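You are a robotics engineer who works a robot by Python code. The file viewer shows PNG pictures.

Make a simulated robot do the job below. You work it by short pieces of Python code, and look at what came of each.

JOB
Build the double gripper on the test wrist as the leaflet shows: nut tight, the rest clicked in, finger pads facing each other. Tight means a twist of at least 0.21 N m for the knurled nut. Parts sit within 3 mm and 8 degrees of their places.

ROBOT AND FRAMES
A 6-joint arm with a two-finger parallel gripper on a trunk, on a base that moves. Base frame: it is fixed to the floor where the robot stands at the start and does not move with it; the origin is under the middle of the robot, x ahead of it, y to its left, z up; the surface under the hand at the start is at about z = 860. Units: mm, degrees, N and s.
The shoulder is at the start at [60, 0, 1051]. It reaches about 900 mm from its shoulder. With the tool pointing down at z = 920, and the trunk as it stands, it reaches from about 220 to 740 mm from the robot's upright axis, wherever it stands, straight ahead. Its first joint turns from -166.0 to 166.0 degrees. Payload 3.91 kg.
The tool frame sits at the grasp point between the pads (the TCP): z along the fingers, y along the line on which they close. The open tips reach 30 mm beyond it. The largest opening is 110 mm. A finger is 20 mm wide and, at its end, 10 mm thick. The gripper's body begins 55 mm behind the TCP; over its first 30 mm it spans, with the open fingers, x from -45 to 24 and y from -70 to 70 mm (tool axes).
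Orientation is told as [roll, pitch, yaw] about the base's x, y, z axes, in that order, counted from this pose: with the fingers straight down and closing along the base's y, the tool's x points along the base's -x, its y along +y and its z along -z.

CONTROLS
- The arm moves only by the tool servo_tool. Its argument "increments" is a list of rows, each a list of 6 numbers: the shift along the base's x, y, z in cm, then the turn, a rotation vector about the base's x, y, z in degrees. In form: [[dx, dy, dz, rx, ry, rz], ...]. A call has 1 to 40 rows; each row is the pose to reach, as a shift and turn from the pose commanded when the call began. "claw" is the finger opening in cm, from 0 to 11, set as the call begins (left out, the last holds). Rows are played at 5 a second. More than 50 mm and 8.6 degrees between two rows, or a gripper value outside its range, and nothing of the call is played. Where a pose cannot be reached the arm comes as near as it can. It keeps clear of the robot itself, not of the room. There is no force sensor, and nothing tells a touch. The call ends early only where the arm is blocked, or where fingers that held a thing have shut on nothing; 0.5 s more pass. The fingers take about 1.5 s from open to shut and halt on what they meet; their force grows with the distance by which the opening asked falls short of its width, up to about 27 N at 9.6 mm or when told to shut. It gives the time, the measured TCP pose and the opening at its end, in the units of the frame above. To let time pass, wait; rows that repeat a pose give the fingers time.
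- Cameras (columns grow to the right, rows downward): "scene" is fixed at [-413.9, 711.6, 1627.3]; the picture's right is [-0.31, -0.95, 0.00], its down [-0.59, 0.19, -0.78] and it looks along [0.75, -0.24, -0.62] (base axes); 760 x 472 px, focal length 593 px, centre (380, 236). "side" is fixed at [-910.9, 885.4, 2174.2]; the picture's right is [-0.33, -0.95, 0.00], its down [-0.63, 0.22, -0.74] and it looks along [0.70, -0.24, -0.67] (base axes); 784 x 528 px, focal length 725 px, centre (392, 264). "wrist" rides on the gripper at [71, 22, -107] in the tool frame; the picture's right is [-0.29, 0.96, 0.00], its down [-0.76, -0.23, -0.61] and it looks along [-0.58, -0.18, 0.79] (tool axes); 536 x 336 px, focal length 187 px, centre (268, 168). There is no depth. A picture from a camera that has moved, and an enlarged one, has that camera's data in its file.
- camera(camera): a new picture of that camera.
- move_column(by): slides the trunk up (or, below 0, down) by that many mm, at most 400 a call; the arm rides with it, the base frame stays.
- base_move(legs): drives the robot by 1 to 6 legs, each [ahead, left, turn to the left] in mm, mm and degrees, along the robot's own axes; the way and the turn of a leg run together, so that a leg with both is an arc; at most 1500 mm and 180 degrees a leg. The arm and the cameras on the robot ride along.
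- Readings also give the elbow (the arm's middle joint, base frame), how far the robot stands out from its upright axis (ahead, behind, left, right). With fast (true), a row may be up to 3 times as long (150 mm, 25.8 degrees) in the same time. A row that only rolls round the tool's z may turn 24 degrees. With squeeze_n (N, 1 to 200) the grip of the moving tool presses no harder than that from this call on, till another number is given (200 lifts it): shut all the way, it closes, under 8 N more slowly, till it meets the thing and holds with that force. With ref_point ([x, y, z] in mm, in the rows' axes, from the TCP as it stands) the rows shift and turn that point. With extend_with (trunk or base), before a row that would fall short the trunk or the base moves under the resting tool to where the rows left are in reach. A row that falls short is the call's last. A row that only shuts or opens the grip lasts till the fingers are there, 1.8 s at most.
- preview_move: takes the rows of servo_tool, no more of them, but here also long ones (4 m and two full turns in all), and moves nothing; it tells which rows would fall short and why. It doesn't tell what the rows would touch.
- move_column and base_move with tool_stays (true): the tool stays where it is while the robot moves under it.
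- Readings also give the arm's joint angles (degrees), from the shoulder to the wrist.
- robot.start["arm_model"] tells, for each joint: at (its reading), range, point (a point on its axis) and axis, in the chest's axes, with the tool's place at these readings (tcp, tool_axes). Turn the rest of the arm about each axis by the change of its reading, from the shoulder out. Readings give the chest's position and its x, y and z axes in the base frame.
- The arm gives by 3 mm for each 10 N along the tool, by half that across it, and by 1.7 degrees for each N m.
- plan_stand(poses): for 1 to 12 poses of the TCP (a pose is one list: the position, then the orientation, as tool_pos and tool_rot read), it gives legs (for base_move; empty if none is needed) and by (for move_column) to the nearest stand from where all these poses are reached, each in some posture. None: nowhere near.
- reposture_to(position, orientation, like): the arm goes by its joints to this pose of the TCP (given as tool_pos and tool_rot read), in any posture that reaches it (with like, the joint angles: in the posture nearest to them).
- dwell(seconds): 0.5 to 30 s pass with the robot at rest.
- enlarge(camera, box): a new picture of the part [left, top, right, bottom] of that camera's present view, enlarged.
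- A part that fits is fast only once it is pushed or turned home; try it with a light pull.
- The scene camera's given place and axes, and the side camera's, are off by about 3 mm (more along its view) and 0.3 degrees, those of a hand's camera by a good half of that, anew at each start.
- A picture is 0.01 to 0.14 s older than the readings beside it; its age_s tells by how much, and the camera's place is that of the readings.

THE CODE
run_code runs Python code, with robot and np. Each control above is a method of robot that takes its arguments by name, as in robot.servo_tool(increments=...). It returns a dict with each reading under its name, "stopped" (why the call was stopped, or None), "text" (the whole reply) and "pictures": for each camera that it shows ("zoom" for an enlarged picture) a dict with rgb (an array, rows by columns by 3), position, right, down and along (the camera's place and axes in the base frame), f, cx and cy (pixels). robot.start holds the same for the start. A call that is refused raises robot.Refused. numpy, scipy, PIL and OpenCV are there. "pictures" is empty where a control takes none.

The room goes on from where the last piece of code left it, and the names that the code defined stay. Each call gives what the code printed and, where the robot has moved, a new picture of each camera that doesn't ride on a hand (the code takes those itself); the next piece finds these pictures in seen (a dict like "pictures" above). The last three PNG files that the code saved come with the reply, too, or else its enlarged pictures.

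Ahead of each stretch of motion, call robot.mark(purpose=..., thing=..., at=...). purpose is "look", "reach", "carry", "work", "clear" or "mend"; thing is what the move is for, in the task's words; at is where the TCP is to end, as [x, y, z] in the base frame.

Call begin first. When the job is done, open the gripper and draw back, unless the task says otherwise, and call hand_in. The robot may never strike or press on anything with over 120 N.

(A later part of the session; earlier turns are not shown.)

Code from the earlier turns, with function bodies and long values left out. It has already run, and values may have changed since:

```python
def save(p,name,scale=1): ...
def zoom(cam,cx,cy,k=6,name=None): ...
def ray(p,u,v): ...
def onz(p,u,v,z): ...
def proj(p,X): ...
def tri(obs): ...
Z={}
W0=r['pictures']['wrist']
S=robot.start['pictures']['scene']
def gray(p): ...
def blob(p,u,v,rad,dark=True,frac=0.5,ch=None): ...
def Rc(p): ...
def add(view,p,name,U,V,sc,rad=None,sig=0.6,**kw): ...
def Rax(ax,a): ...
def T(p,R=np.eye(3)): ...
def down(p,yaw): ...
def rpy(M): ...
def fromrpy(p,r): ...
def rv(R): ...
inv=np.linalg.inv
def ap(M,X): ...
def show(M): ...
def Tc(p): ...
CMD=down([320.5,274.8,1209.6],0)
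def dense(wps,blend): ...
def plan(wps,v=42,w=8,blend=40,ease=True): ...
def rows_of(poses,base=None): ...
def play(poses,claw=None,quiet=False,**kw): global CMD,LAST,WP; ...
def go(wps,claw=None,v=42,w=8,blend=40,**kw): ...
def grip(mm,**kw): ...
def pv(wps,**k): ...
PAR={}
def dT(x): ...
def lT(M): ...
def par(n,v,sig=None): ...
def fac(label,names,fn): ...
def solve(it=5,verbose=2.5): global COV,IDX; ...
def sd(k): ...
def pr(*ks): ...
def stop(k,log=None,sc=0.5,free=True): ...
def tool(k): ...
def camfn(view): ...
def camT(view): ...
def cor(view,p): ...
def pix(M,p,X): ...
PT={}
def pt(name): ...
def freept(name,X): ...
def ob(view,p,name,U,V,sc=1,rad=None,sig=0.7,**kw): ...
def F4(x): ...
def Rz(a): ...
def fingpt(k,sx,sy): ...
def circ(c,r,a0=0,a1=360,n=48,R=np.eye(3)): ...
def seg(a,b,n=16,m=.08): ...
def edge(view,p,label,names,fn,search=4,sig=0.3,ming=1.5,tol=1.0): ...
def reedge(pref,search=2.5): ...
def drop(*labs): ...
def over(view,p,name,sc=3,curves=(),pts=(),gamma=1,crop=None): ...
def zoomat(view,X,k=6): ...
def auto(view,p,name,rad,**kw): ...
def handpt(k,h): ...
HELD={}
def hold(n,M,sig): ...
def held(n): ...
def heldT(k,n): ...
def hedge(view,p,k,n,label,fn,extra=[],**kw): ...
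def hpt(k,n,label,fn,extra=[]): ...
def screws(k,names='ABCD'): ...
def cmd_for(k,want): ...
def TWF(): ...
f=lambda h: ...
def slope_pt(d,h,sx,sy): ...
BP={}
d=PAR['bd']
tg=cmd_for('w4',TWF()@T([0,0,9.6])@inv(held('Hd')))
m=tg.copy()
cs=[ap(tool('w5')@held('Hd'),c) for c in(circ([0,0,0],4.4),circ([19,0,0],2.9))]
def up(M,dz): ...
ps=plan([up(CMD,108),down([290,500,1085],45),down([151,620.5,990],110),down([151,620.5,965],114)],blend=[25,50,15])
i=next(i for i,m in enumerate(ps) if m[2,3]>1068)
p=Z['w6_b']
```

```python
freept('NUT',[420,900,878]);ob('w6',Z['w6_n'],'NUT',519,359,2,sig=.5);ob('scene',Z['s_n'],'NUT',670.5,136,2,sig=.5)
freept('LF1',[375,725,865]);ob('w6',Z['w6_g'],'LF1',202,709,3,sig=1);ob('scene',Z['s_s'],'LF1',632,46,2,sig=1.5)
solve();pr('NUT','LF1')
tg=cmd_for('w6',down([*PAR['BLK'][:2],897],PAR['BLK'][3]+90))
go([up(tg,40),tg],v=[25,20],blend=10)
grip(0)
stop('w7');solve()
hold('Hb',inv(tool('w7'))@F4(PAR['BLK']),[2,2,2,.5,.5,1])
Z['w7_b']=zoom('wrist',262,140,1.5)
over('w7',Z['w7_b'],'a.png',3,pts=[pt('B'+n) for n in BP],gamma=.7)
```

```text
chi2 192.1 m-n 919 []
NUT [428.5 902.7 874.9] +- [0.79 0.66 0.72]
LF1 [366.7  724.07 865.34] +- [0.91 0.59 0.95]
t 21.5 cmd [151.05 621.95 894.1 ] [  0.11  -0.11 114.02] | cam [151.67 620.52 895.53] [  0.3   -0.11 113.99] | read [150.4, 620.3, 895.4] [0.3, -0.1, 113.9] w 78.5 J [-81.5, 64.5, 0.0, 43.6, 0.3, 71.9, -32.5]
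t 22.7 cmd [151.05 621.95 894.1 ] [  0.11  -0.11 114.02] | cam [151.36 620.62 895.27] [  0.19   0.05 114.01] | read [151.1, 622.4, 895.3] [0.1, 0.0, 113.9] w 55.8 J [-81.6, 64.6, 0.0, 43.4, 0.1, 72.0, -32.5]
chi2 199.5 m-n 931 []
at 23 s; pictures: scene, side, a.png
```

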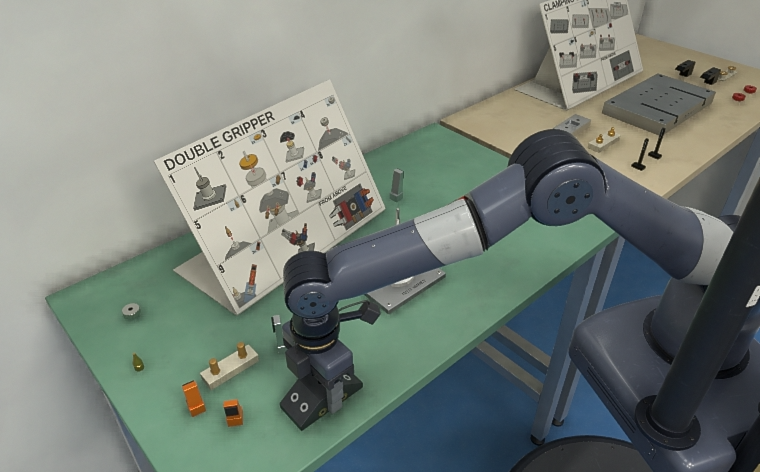

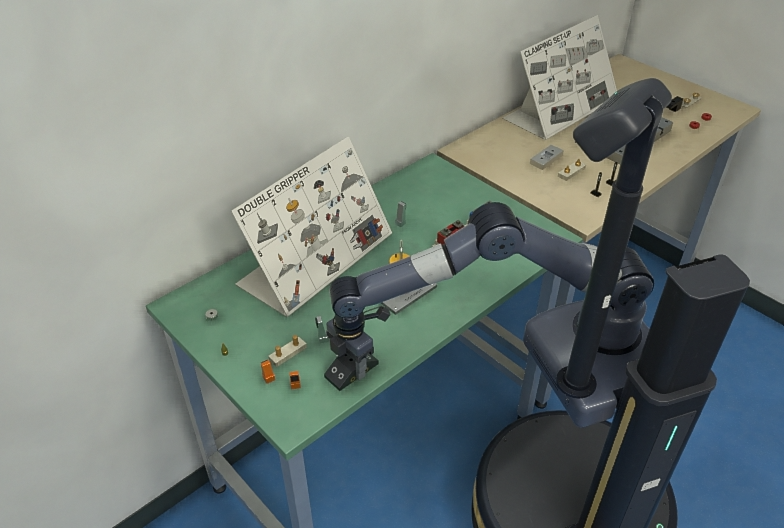

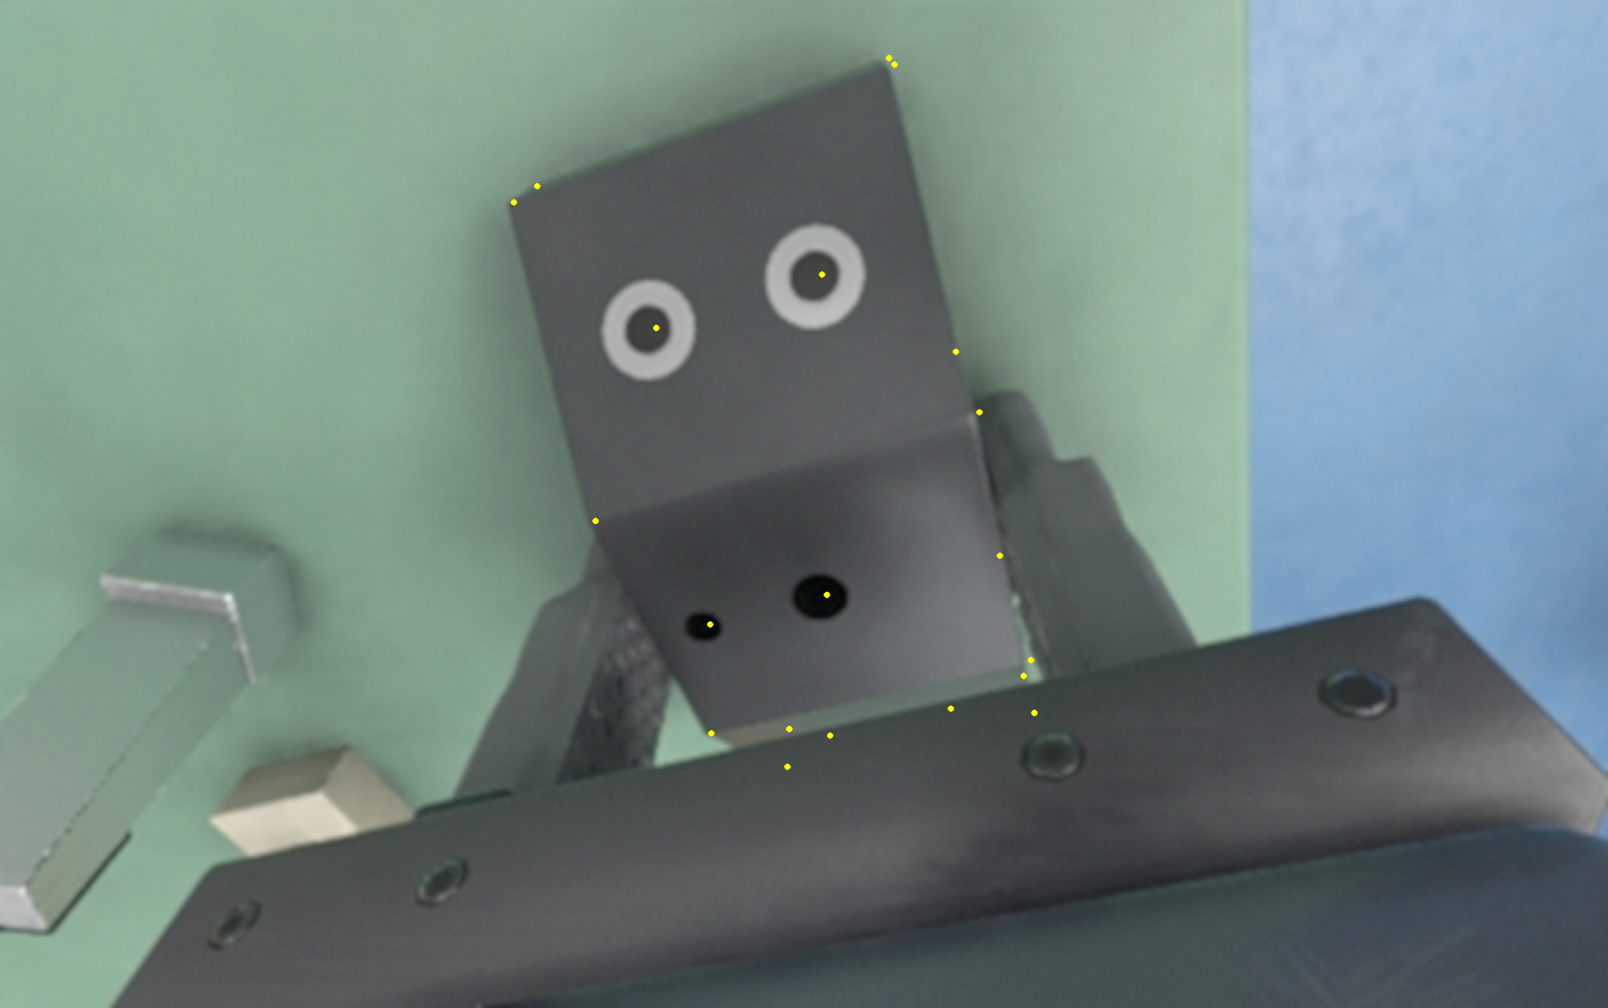

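```python
tg=down([373.9,422.8,1026.7+10+36-1],113.95)
robot.mark(purpose='carry',thing='black block',at=[373,422,996])
go([up(CMD,110),down([300,485,tg[2,3]+22],114),up(tg,18),tg],blend=[55,40,15])
stop('w8',sc=1.2);solve();save(WP,'a.png',2.5)
Z['w8_b']=zoom('wrist',262,105,1.7);Z['s8_b']=zoomat('scene',[373,422,1052],5.5);Z['d8_b']=zoomat('side',[373,422,1052],6)
B=tool('w8')@held('Hb');P_=[ap(B,fn(PAR['bd'],PAR['bh'])) for fn in BP.values()]
over('w8',Z['w8_b'],'b.png',3,pts=P_+[pt(n) for n in 'ABCD'],gamma=.7);over('scene',Z['s8_b'],'c.png',2,pts=P_,gamma=.7)
```

```text
t 26.2 cmd [ 373.9  422.8 1071.7] [  0.     0.   113.95] | cam [ 374.31  421.62 1073.32] [  0.28   0.06 114.01] | read [373.9, 422.4, 1072.9] [0.3, 0.1, 114.0] w 55.8 J [-53.2, 37.4, 0.0, 61.0, 0.1, 81.8, -60.8]
chi2 203.5 m-n 943 []
at 26 s; pictures: scene, side, a.png, b.png, c.png
```

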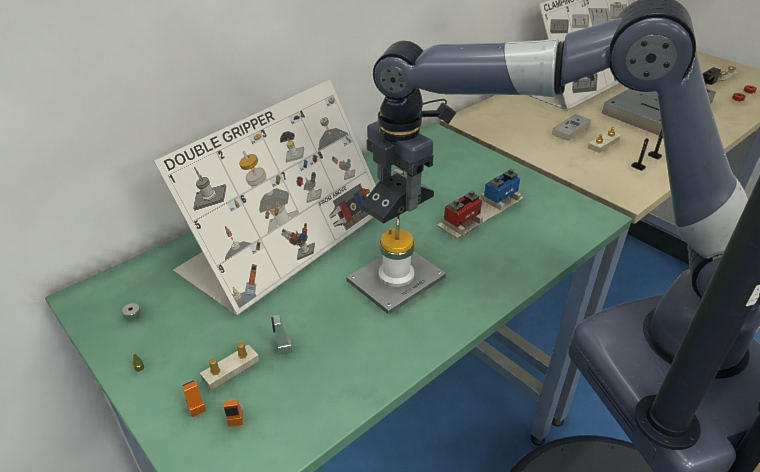

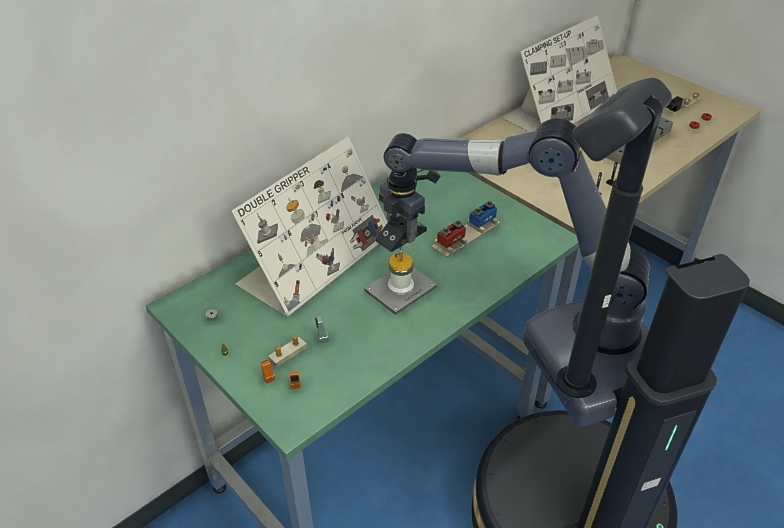

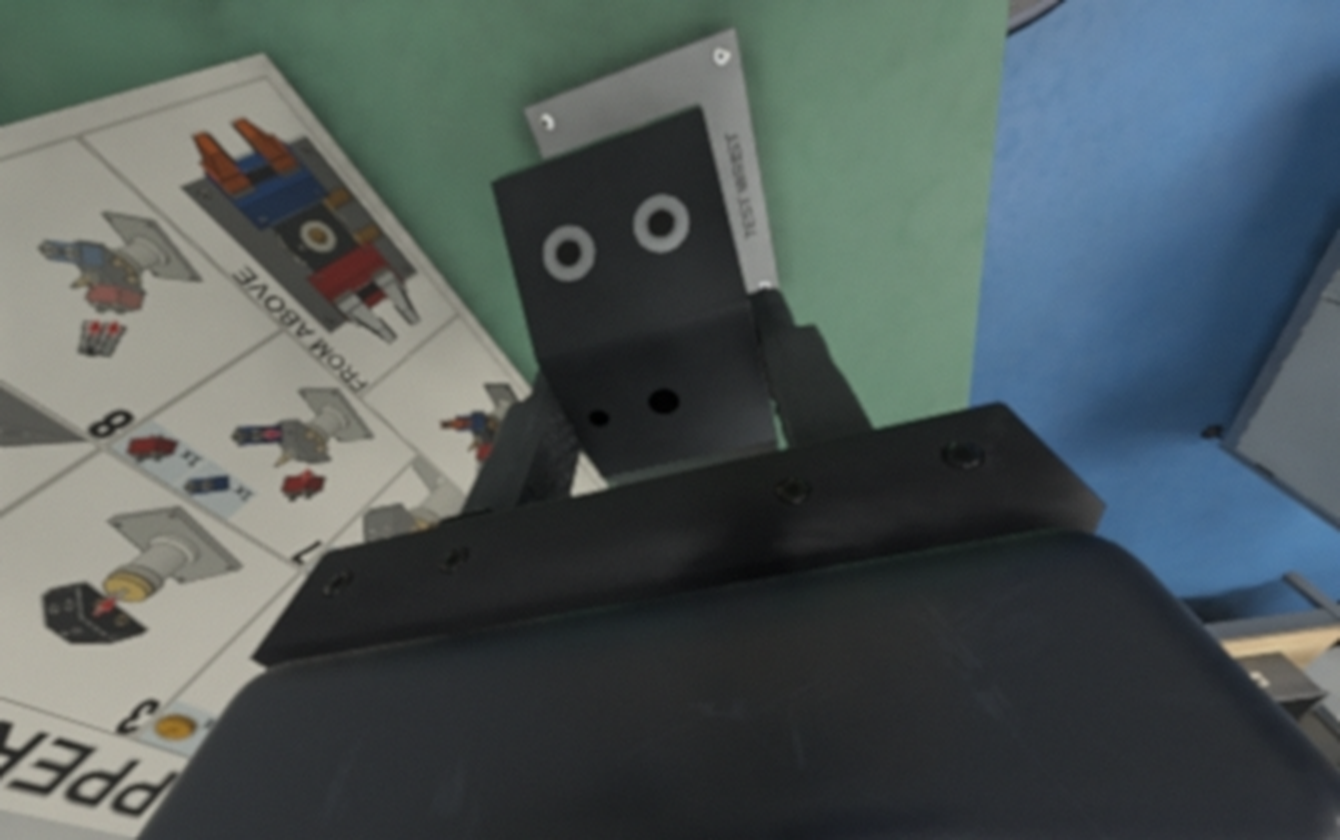

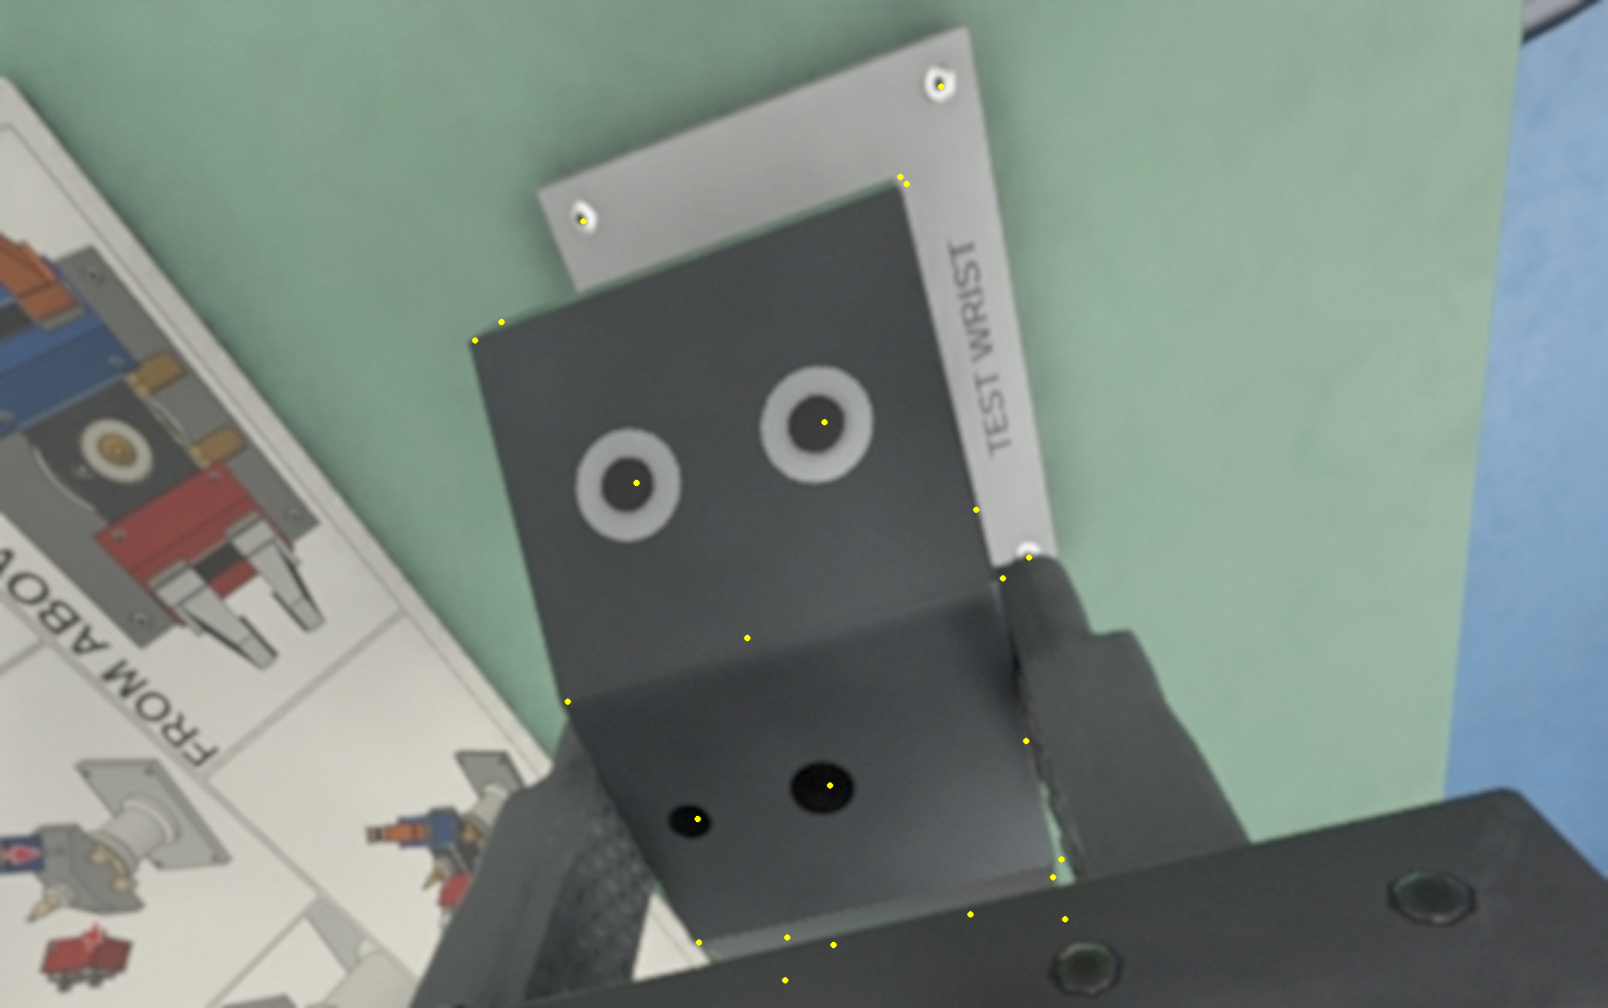

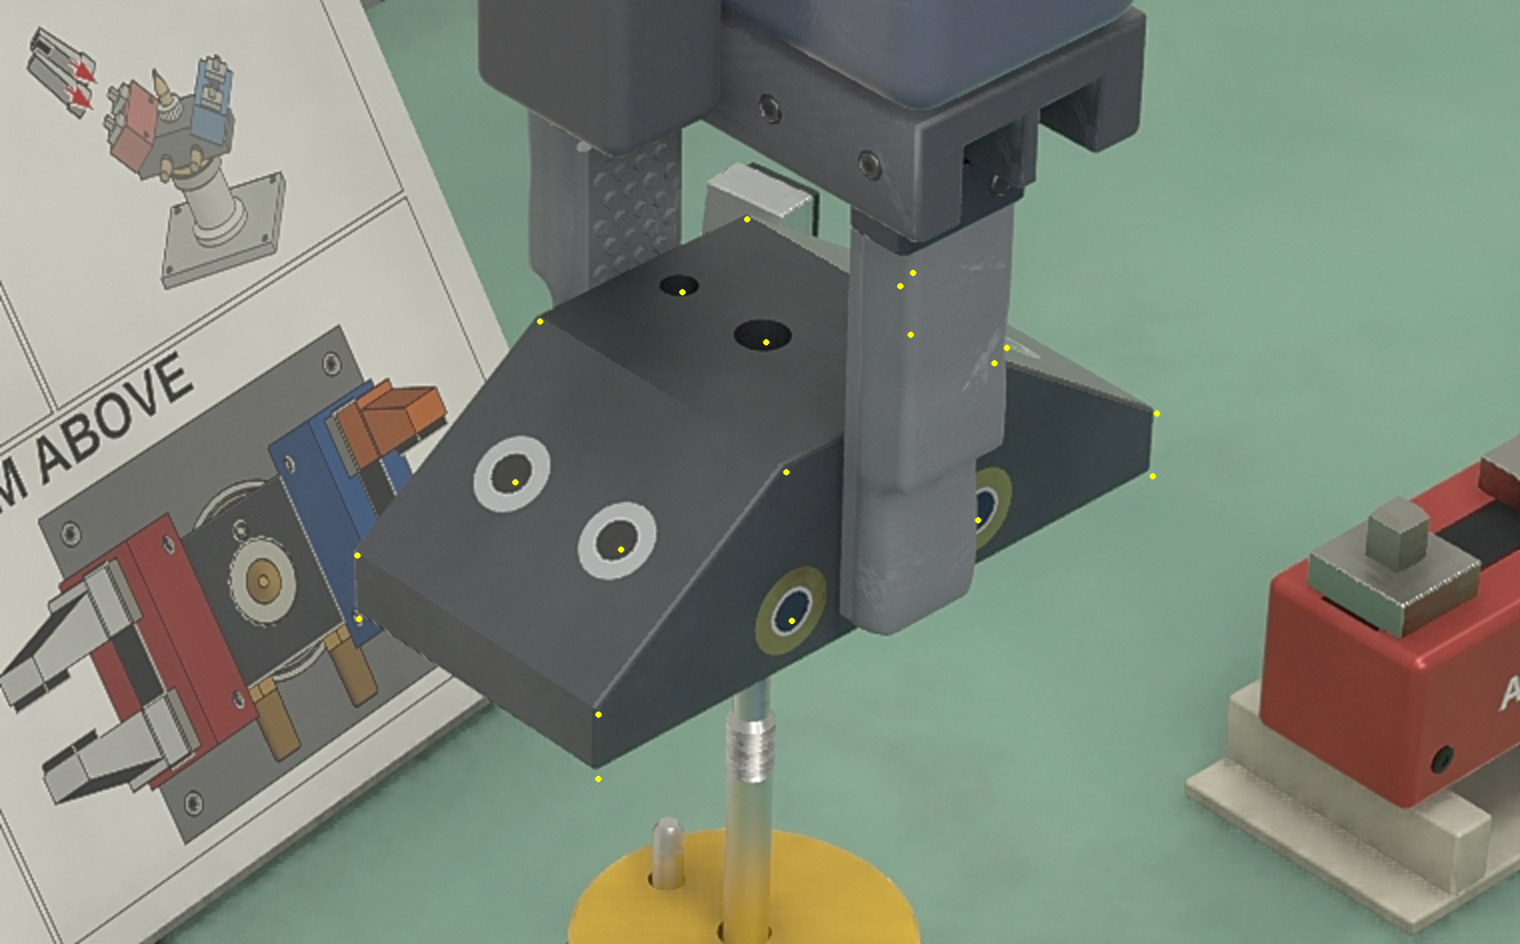

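```python
def bp(k,n): return hpt(k,'Hb',n,BP[n],['bd','bh'])
screws('w8','CD')
p=Z['w8_b']
for n,U,V in [('c',822,788),('pin',689.5,821.5),('h1-1',628,484.5),('h-1-1',816.5,424)]: ob('w8',p,bp('w8',n),U,V,3,sig=.4)
p=Z['s8_b']
for n,U,V in [('c',763,335.5),('pin',679,286),('h11',512,474),('h-11',617.5,540.5),('p1',791,610.5)]: ob('scene',p,bp('w8',n),U,V,2,sig=.5)
for n,U,V in [('b-11',596,769),('b-1-1',1150,469),('e-1-1',1153,408),('e11',354,549)]: ob('scene',p,bp('w8',n),U,V,2,sig=1.5)
fac('blk centred',['Hb'],lambda h:ap(HELD['Hb']@dT(h),[[0,20,20],[0,-20,20],[0,0,0]])[:,1]/.1)
nm,f=heldT('w7','Hb');fac('blk z7',nm+['BLK'],lambda x,h,d,f=f:lT(inv(F4(d))@f(x,h))/[1.5,.3,.2,.2,.3,.5])
# separate the port plane from the chamfered corners
par('bw',[28],1)
for sy in(1,-1):
    PT[f'Bp{sy}']=(['BLK','bw','bh'],lambda x,w,h,sy=sy:ap(F4(x),[-w[0],sy*h[2],h[3]]))
ob('scene',Z['s_b'],'Bp1',773,698,2,sig=.6);ob('scene',Z['s_b'],'Bp-1',1021.5,520,2,sig=.6)
ob('scene',p,hpt('w8','Hb','p1',lambda w,h:np.array([-w[0],h[2],h[3]]),['bw','bh']),791,610.5,2,sig=.5)
par('bw',[28.1],.2)
par('hb1',[-23.3,45.9,-64.1],3);par('hb2',[-23.3,25.3,-64.1],3)
fac('hb sym',['hs1','hs2','hb1','hb2'],lambda a,b,c,d:np.r_[a-c*[-1,1,1],b-d*[-1,1,1]]/.1)
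solve();print([pix(camT('scene'),p,pt(handpt('w8',h)))*2 for h in('hb1','hb2')])
pr('w7','w8','Hb','mnt','TW','bd','bh','bw');print(lT(inv(TWF())@tool('w8')@held('Hb')))
```

```text
C [-3.1 -3.5]; D [-3.  -2.8]; chi2 202.9 m-n 988 []
[array([870.45, 166.59]), array([770.46, 110.21])]
w7 [ 0.25  0.22 -1.55  0.    0.1   0.08] +- [0.28 0.34 0.29 0.06 0.06 0.06]
w8 [ 0.53  0.29 -1.9  -0.29  0.03 -0.  ] +- [0.26 0.23 0.28 0.05 0.06 0.05]
Hb [ 0.96 -0.13  0.4   0.1   0.13 -0.08] +- [0.07 0.19 0.38 0.14 0.16 0.11]
mnt [1.17 0.1  0.29 0.02 0.14 0.2 ] +- [0.11 0.22 0.35 0.05 0.04 0.04]
TW [373.09 422.35 873.38  23.94] +- [0.24 0.18 0.42 0.05]
bd [27.51 59.76 21.97 38.3  12.07] +- [0.1  0.12 0.15 0.24 0.28]
bh [11.99 41.02 19.96 10.72] +- [0.05 0.07 0.1  0.29]
bw [28.16] +- [0.13]
[ 0.44 -0.97 89.09  0.04  0.31 -0.03]
at 26 s; pictures: 088_zoom.png, 089_zoom.png
```

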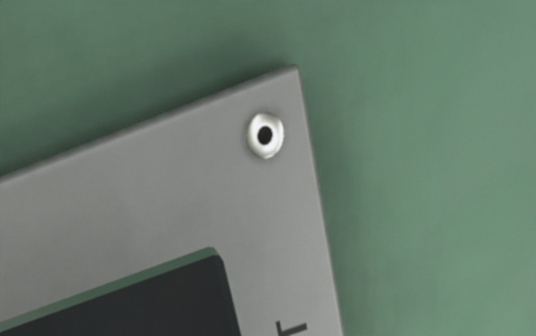

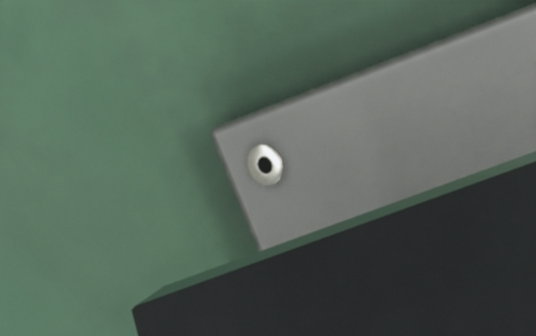

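```python
ob('scene',Z['s8_b'],handpt('w8','hb1'),870,165,2);ob('scene',Z['s8_b'],handpt('w8','hb2'),770,108.5,2);solve()
f=lambda h:cmd_for('w8',TWF()@T([0,0,h])@inv(held('Hb')))
go([f(82),f(26)],v=[4,7],blend=2)
stop('w9',sc=1.2);screws('w9','C');solve()
Z['w9_b']=zoom('wrist',262,140,2.2);Z['s9_b']=zoomat('scene',[373,422,1000],5.5)
B=tool('w9')@held('Hb');P_=[ap(B,fn(PAR['bd'],PAR['bh'])) for fn in BP.values()]
print(lT(inv(TWF())@B))
over('w9',Z['w9_b'],'b.png',2,pts=P_+[pt('stud')],gamma=.7);over('scene',Z['s9_b'],'c.png',2,pts=P_,gamma=.7)
```

```text
chi2 203.7 m-n 992 []
t 28.9 cmd [ 372.87  423.47 1008.63] [ -0.32   0.04 113.96] | cam [ 372.89  422.66 1009.69] [ -0.31   0.02 113.93] | read [372.3, 422.9, 1009.3] [-0.4, -0.1, 114.0] w 55.8 J [-53.6, 40.3, 0.0, 67.6, -0.2, 71.7, -60.4]
C [-4.4  2.5]; chi2 207.5 m-n 1006 []
[-0.23  0.31 25.24  0.09 -0.34 -0.03]
at 29 s; pictures: scene, side, b.png, c.png
```

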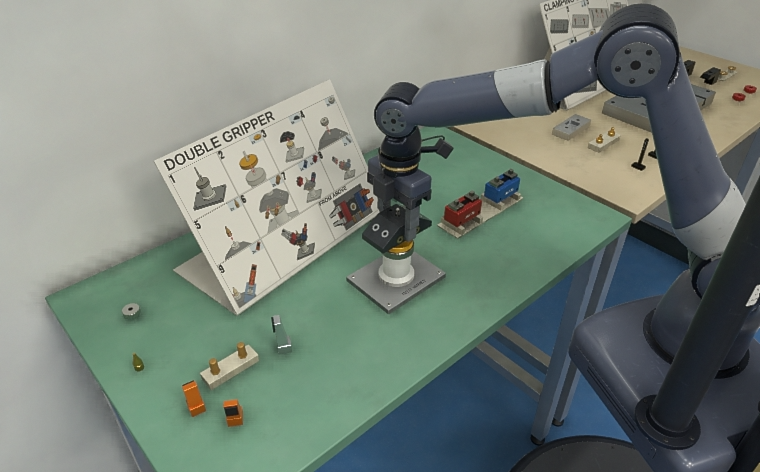

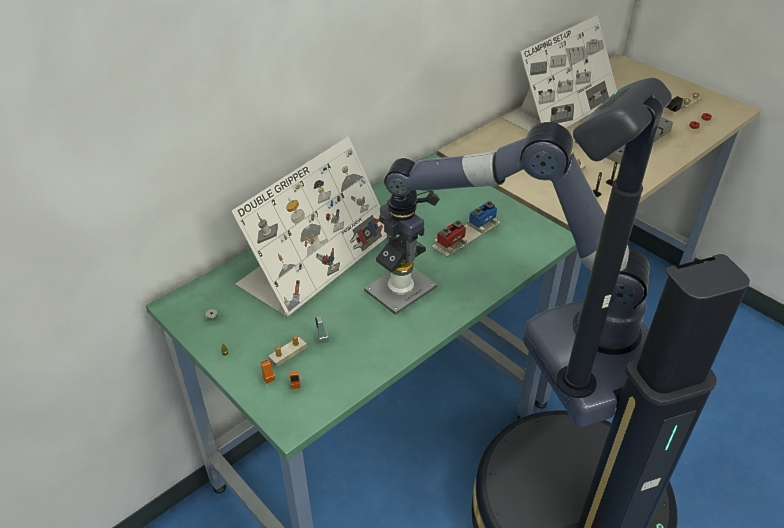

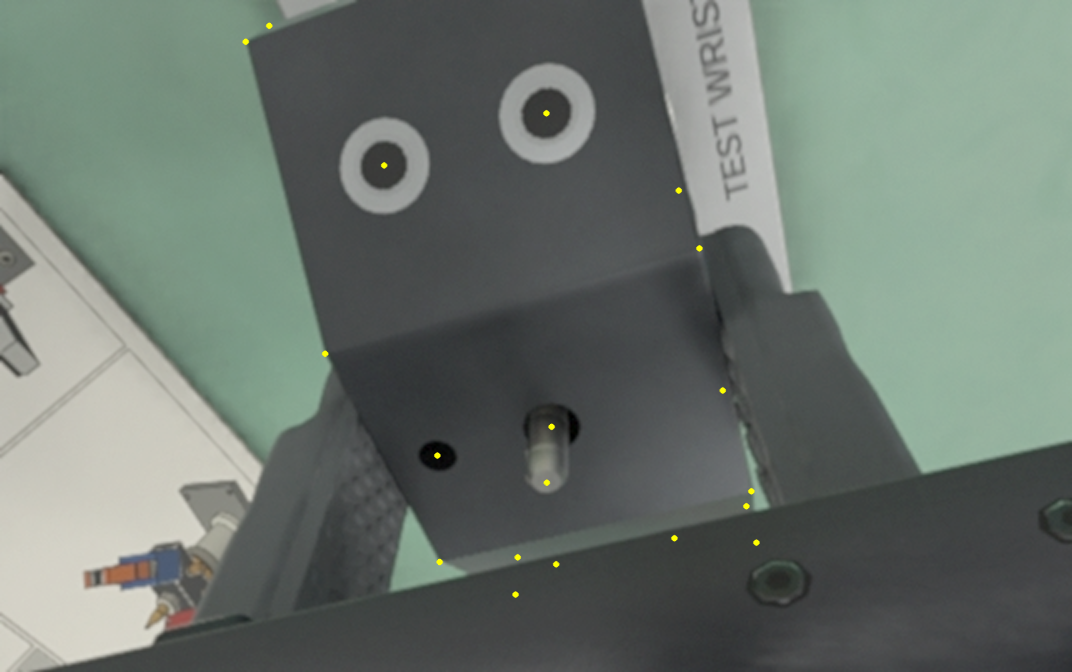

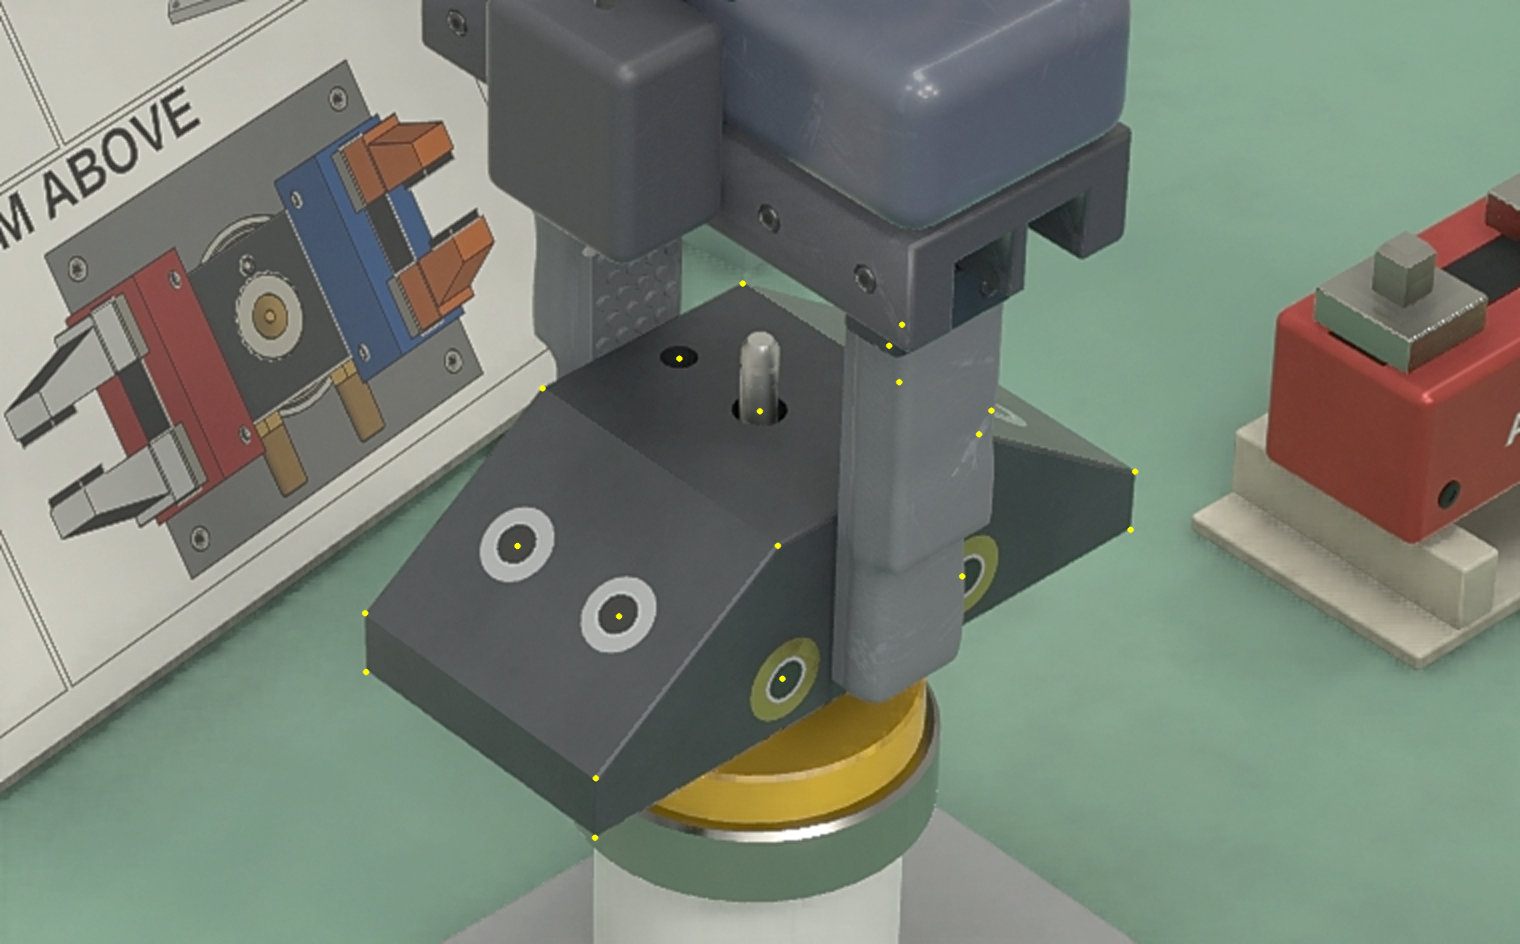

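```python
p=Z['s9_b']
for n,U,V in [('pin',679,357),('h11',517,544.5),('h-11',618.5,614.5)]: ob('scene',p,bp('w9',n),U,V,2,sig=.5)
ob('scene',p,handpt('w9','hb1'),865,279,2);ob('scene',p,handpt('w9','hb2'),769.5,218.5,2);solve()
print(lT(inv(TWF())@tool('w9')@held('Hb')))
tg=cmd_for('w9',TWF()@T([0,0,6.3])@inv(held('Hb')))
tg[:2,3]=(tg[:2,3]+CMD[:2,3])/2;tg[:3,:3]=down([0,0,0],113.96)[:3,:3]
m=tg.copy();m[2,3]=CMD[2,3]-2
go([m,tg],v=5,blend=1)
stop('w10',sc=3);screws('w10','C');solve()
Z['w10_b']=zoom('wrist',262,140,2.2);Z['s10_b']=zoomat('scene',[373,422,985],5.5)
B=tool('w10')@held('Hb');P_=[ap(B,fn(PAR['bd'],PAR['bh'])) for fn in BP.values()]
print(lT(inv(TWF())@B),B[:3,3])
over('w10',Z['w10_b'],'b.png',2,pts=P_+[pt('stud')],gamma=.7);over('scene',Z['s10_b'],'c.png',2,pts=P_,gamma=.7)
```

```text
chi2 208.2 m-n 1016 []
[-0.16  0.31 25.49  0.1  -0.32 -0.05]
t 30.3 cmd [373.09 423.43 989.44] [  0.     0.   113.96] | cam [373.97 422.35 995.98] [ -0.02  -0.06 114.06] | read [373.2, 422.8, 995.2] [0.0, -0.1, 114.0] w 55.8 J [-53.5, 41.4, 0.0, 68.5, 0.0, 69.9, -60.6]
C [-7.4  5.1]; chi2 214.6 m-n 1030 []
[-0.09 -0.04 11.22  0.16  0.05  0.01] [373.13 422.31 960.13]
at 30 s; pictures: scene, side, b.png, c.png
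```

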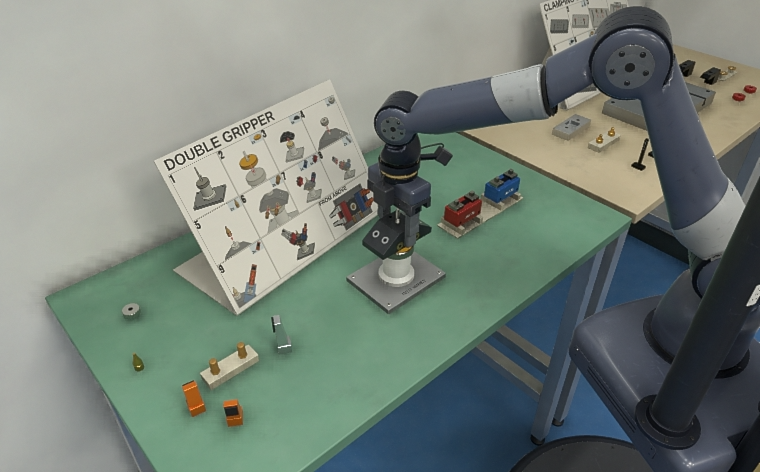

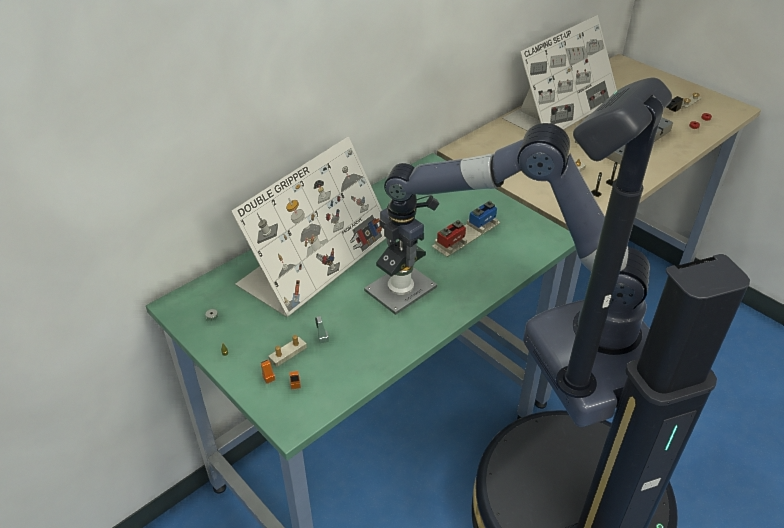

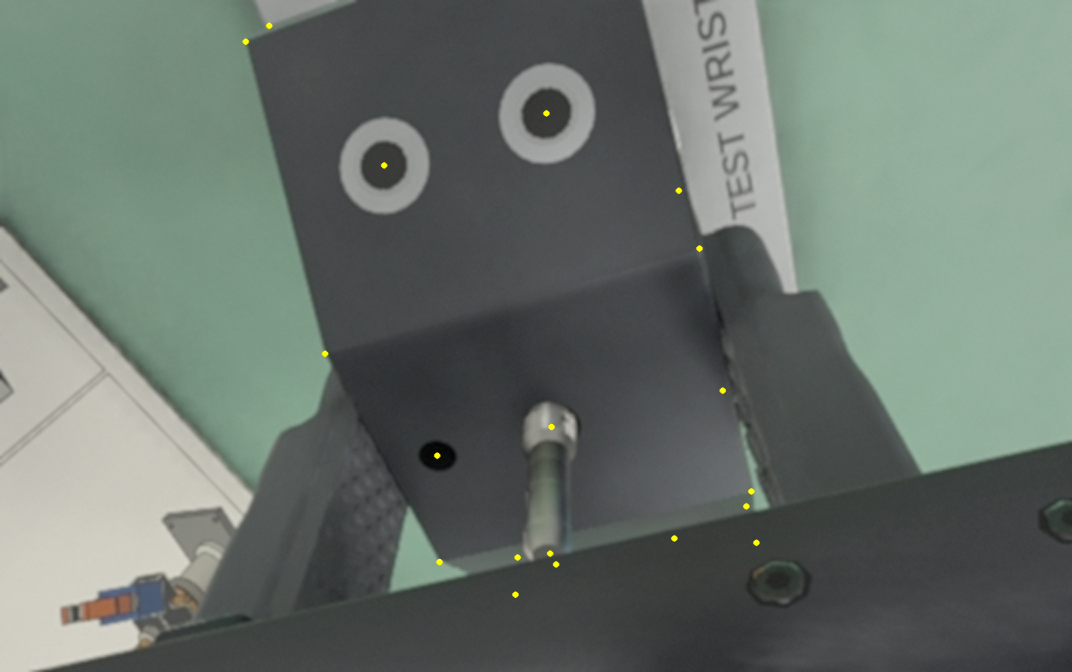

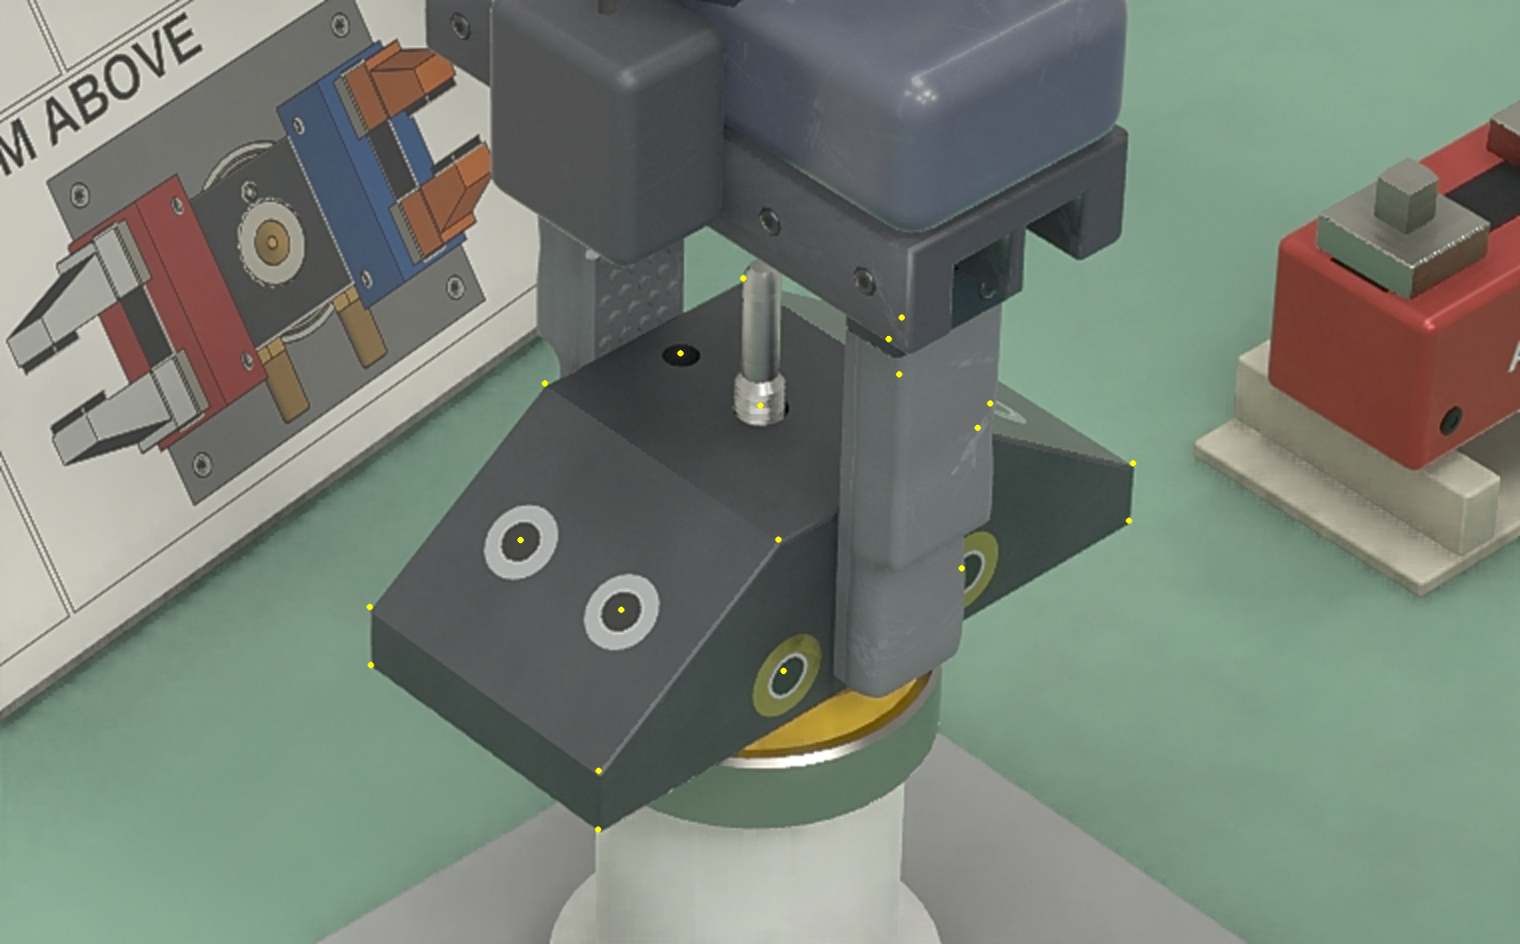

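```python
p=Z['s10_b']
for n,U,V in [('pin',681,355),('h11',521,542),('h-11',621.5,612)]: ob('scene',p,bp('w10',n),U,V,2,sig=.5)
ob('scene',p,handpt('w10','hb1'),864.5,281.5,2);ob('scene',p,handpt('w10','hb2'),770,221,2);solve()
print(show(tool('w10')@held('Hb')))
TB=T([0,0,0],Rz(24));al=lambda X:ap(inv(TB),X);xy=lambda a,l,z:ap(TB,[a,l,z])
cs=lambda k,U,V,z,sc=2:onz(cor('scene',Z[k]),U/sc,V/sc,z)
Sc=cor('scene',S);Sd=cor('side',robot.start['pictures']['side'])
for n,X in dict(noz=cs('s_n',778,842,860),g2=cs('s_g2',742,612,860),g1=cs('s_s',1200,455,860),o1=cs('s_o',545,640,860),o2=cs('s_o',1008,775,860),s1=cs('s_s',371,735,875),s2=cs('s_s',698,538,875),nut=PAR['NUT'],tw=PAR['TW'][:3],red=PAR['RED'][:3],blue=PAR['BLUE'][:3],e1=onz(Sc,631,221,860),e2=onz(Sc,300,468,860),lf1=PAR['LF1'],lf2=onz(Sc,385,209,865)).items(): print(n,X.round(1),al(X).round(1))
for n,a,b in [('leaf top L',(155,161),(232,209)),('leaf top R',(331,80),(348,138)),('mast foot',(667,418),(580,383)),('shelf corner',(574,333),(527,323))]:
    X,e=tri([(Sc,*a),(Sd,*b)]);print(n,X.round(),al(X).round(),e)
def pl(M): return [float(v) for v in np.r_[M[:3,3],rpy(M)]]
poses=[down([428.5,902.7,893],60),down([428.5,902.7,980],60),down([549,113,925],114),down([549,113,1000],114),down([626,334,915],40),down([626,334,1000],40),down([373,422,1030],24)]
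print(robot.plan_stand(poses=[pl(m) for m in poses])['text'])
p=zoom('side',520,420,2);save(p,'a.png',1.5)
```

```text
chi2 216.1 m-n 1040 []
[373.04 422.29 959.84] [ 179.85   -0.01 -156.05]
noz [299.6 891.5 860. ] [636.3 692.5 860. ]
g2 [629.  332.8 860. ] [710.   48.2 860. ]
g1 [267.5 658.3 860. ] [512.1 492.6 860. ]
o1 [189.5 808.2 860. ] [501.9 661.2 860. ]
o2 [151.4 754.6 860. ] [445.2 627.8 860. ]
s1 [240.  772.9 875. ] [533.6 608.5 875. ]
s2 [260.5 727.2 875. ] [533.7 558.3 875. ]
nut [428.4 902.5 874.9] [758.4 650.2 874.9]
tw [373.2 422.4 873.3] [512.7 234.1 873.3]
red [496.7 231.4 888.9] [547.9   9.4 888.9]
blue [549.3 112.7 888.9] [ 547.7 -120.5  888.9]
e1 [ 393.8 -122.9  860. ] [ 309.8 -272.5  860. ]
e2 [ 45.6 678.6 860. ] [317.7 601.4 860. ]
lf1 [366.5 724.  865.4] [629.3 512.3 865.4]
lf2 [592.2 372.7 865. ] [692.5  99.6 865. ]
leaf top L [ 507.  804. 1118.] [ 790.  528. 1118.] [array([ 0.6, -0.9]), array([-0.4,  0.7])]
leaf top R [ 705.  456. 1129.] [ 829.  130. 1129.] [array([-1.1,  0.2]), array([ 0.8, -0.2])]
mast foot [-38. 124. 843.] [ 16. 129. 843.] [array([-0.5,  1.6]), array([ 0.3, -1.1])]
shelf corner [161. 163. 850.] [213.  84. 850.] [array([ 0.2, -2.4]), array([-0.2,  1.7])]
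legs: [[75.0, 450.0, 0.0]]
by: -200.0
at 30 s; pictures: scene, side, a.png
```

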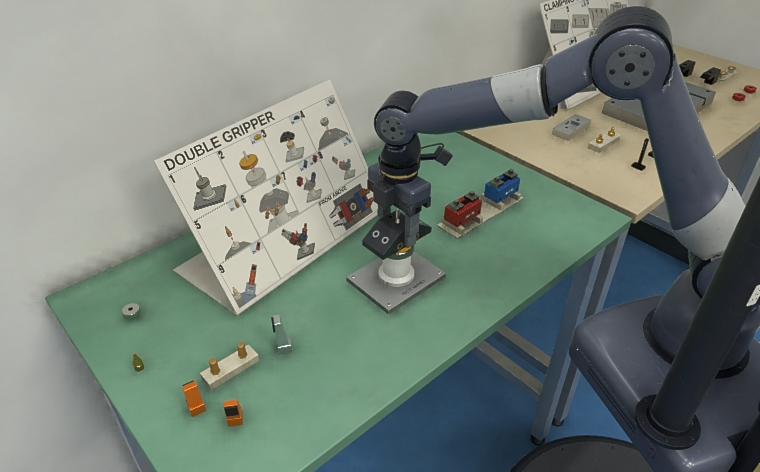

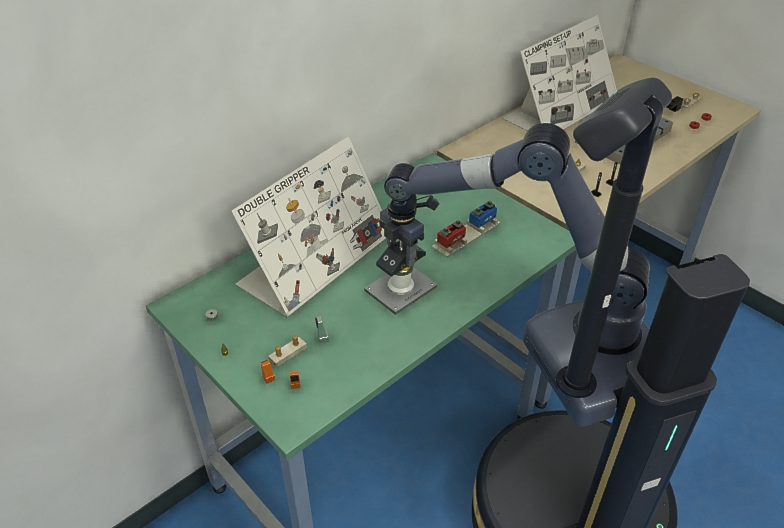

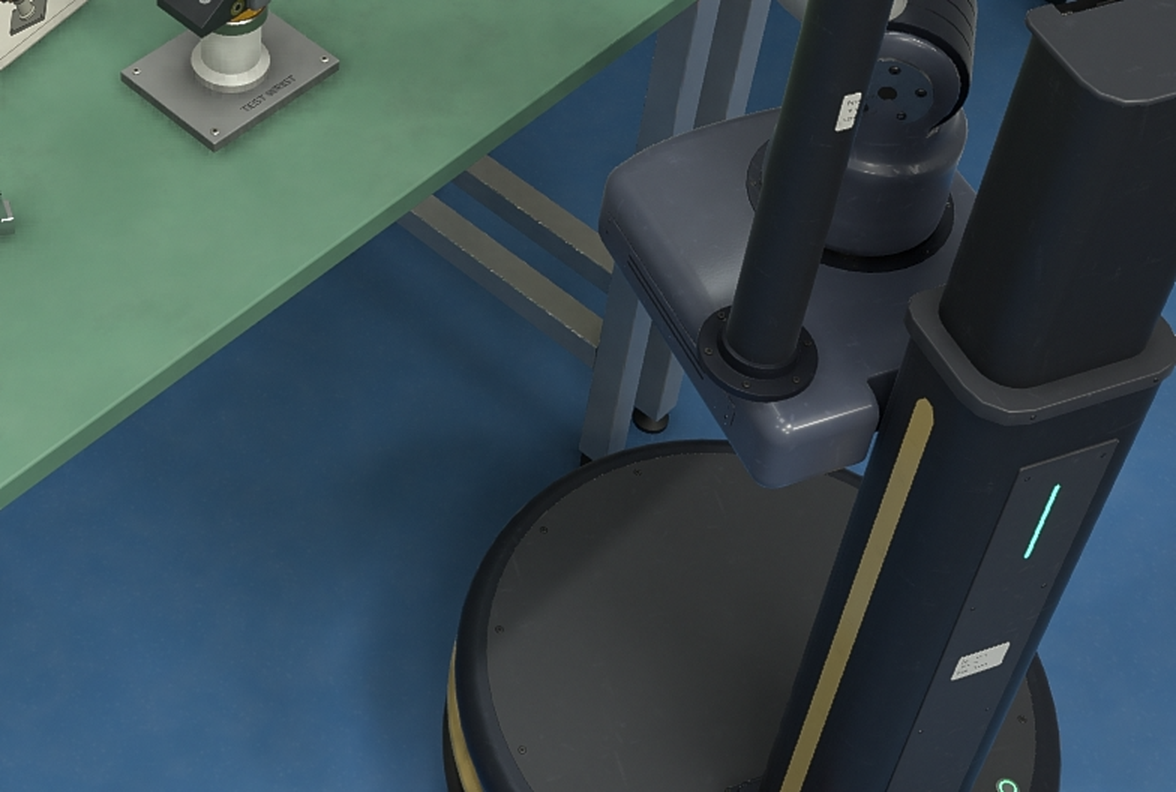

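```python
robot.mark(purpose='clear',thing='black block',at=[373,423,1085])
play([up(CMD,4.5)]*2,claw=70)
go([up(CMD,90)])
stop('w11');screws('w11','BCD');solve()
Z['w11_b']=zoomat('w11',[373,422,990],3);Z['s11_b']=zoomat('scene',[373,422,985],5.5)
par('BK',[373.05,422.3,959.85,23.95],2)
BP['p1']=None;BP['p-1']=None;del BP['p1'],BP['p-1']
for n,fn in BP.items(): PT['K'+n]=(['BK','bd','bh'],lambda x,d,h,fn=fn:ap(F4(x),fn(d,h)))
for sy in(1,-1): PT[f'Kp{sy}']=(['BK','bw','bh'],lambda x,w,h,sy=sy:ap(F4(x),[-w[0],sy*h[2],h[3]]))
P_=[pt(n) for n in PT if n[0]=='K']+[pt('stud')]
over('w11',Z['w11_b'],'b.png',2,pts=P_,gamma=.7);over('scene',Z['s11_b'],'c.png',2,pts=P_,gamma=.7)
for U,V in[(130,92),(200,99),(280,88),(350,66),(440,12)]: print(onz(cor('w0',W0),U/2.5,V/2.5,780).round(),onz(cor('w0',W0),U/2.5,V/2.5,840).round())
```

```text
t 31.0 cmd [373.09 423.43 993.94] [  0.     0.   113.96] | cam [372.79 422.98 994.92] [ -0.    -0.01 113.97] | read [372.1, 422.5, 995.9] [0.1, -0.1, 114.1] w 70.0 J [-53.5, 41.4, 0.0, 68.5, 0.0, 70.1, -60.5]
t 33.0 cmd [ 373.09  423.43 1083.94] [  0.     0.   113.96] | cam [ 373.94  422.46 1085.14] [ -0.01   0.05 114.05] | read [373.8, 422.4, 1085.9] [0.1, -0.1, 114.0] w 70.0 J [-53.4, 36.8, 0.0, 59.8, 0.0, 83.3, -60.7]
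B [-1.1  0.7]; C [-0.4  5.2]; D [2.7 3.5]; chi2 222.1 m-n 1058 []
[ 124. -193.  780.] [ 138. -138.  840.]
[ 148. -135.  780.] [159. -86. 840.]
[163. -56. 780.] [173. -16. 840.]
[168.  18. 780.] [177.  49. 840.]
[160. 118. 780.] [170. 138. 840.]
at 33 s; pictures: scene, side, b.png, c.png
```

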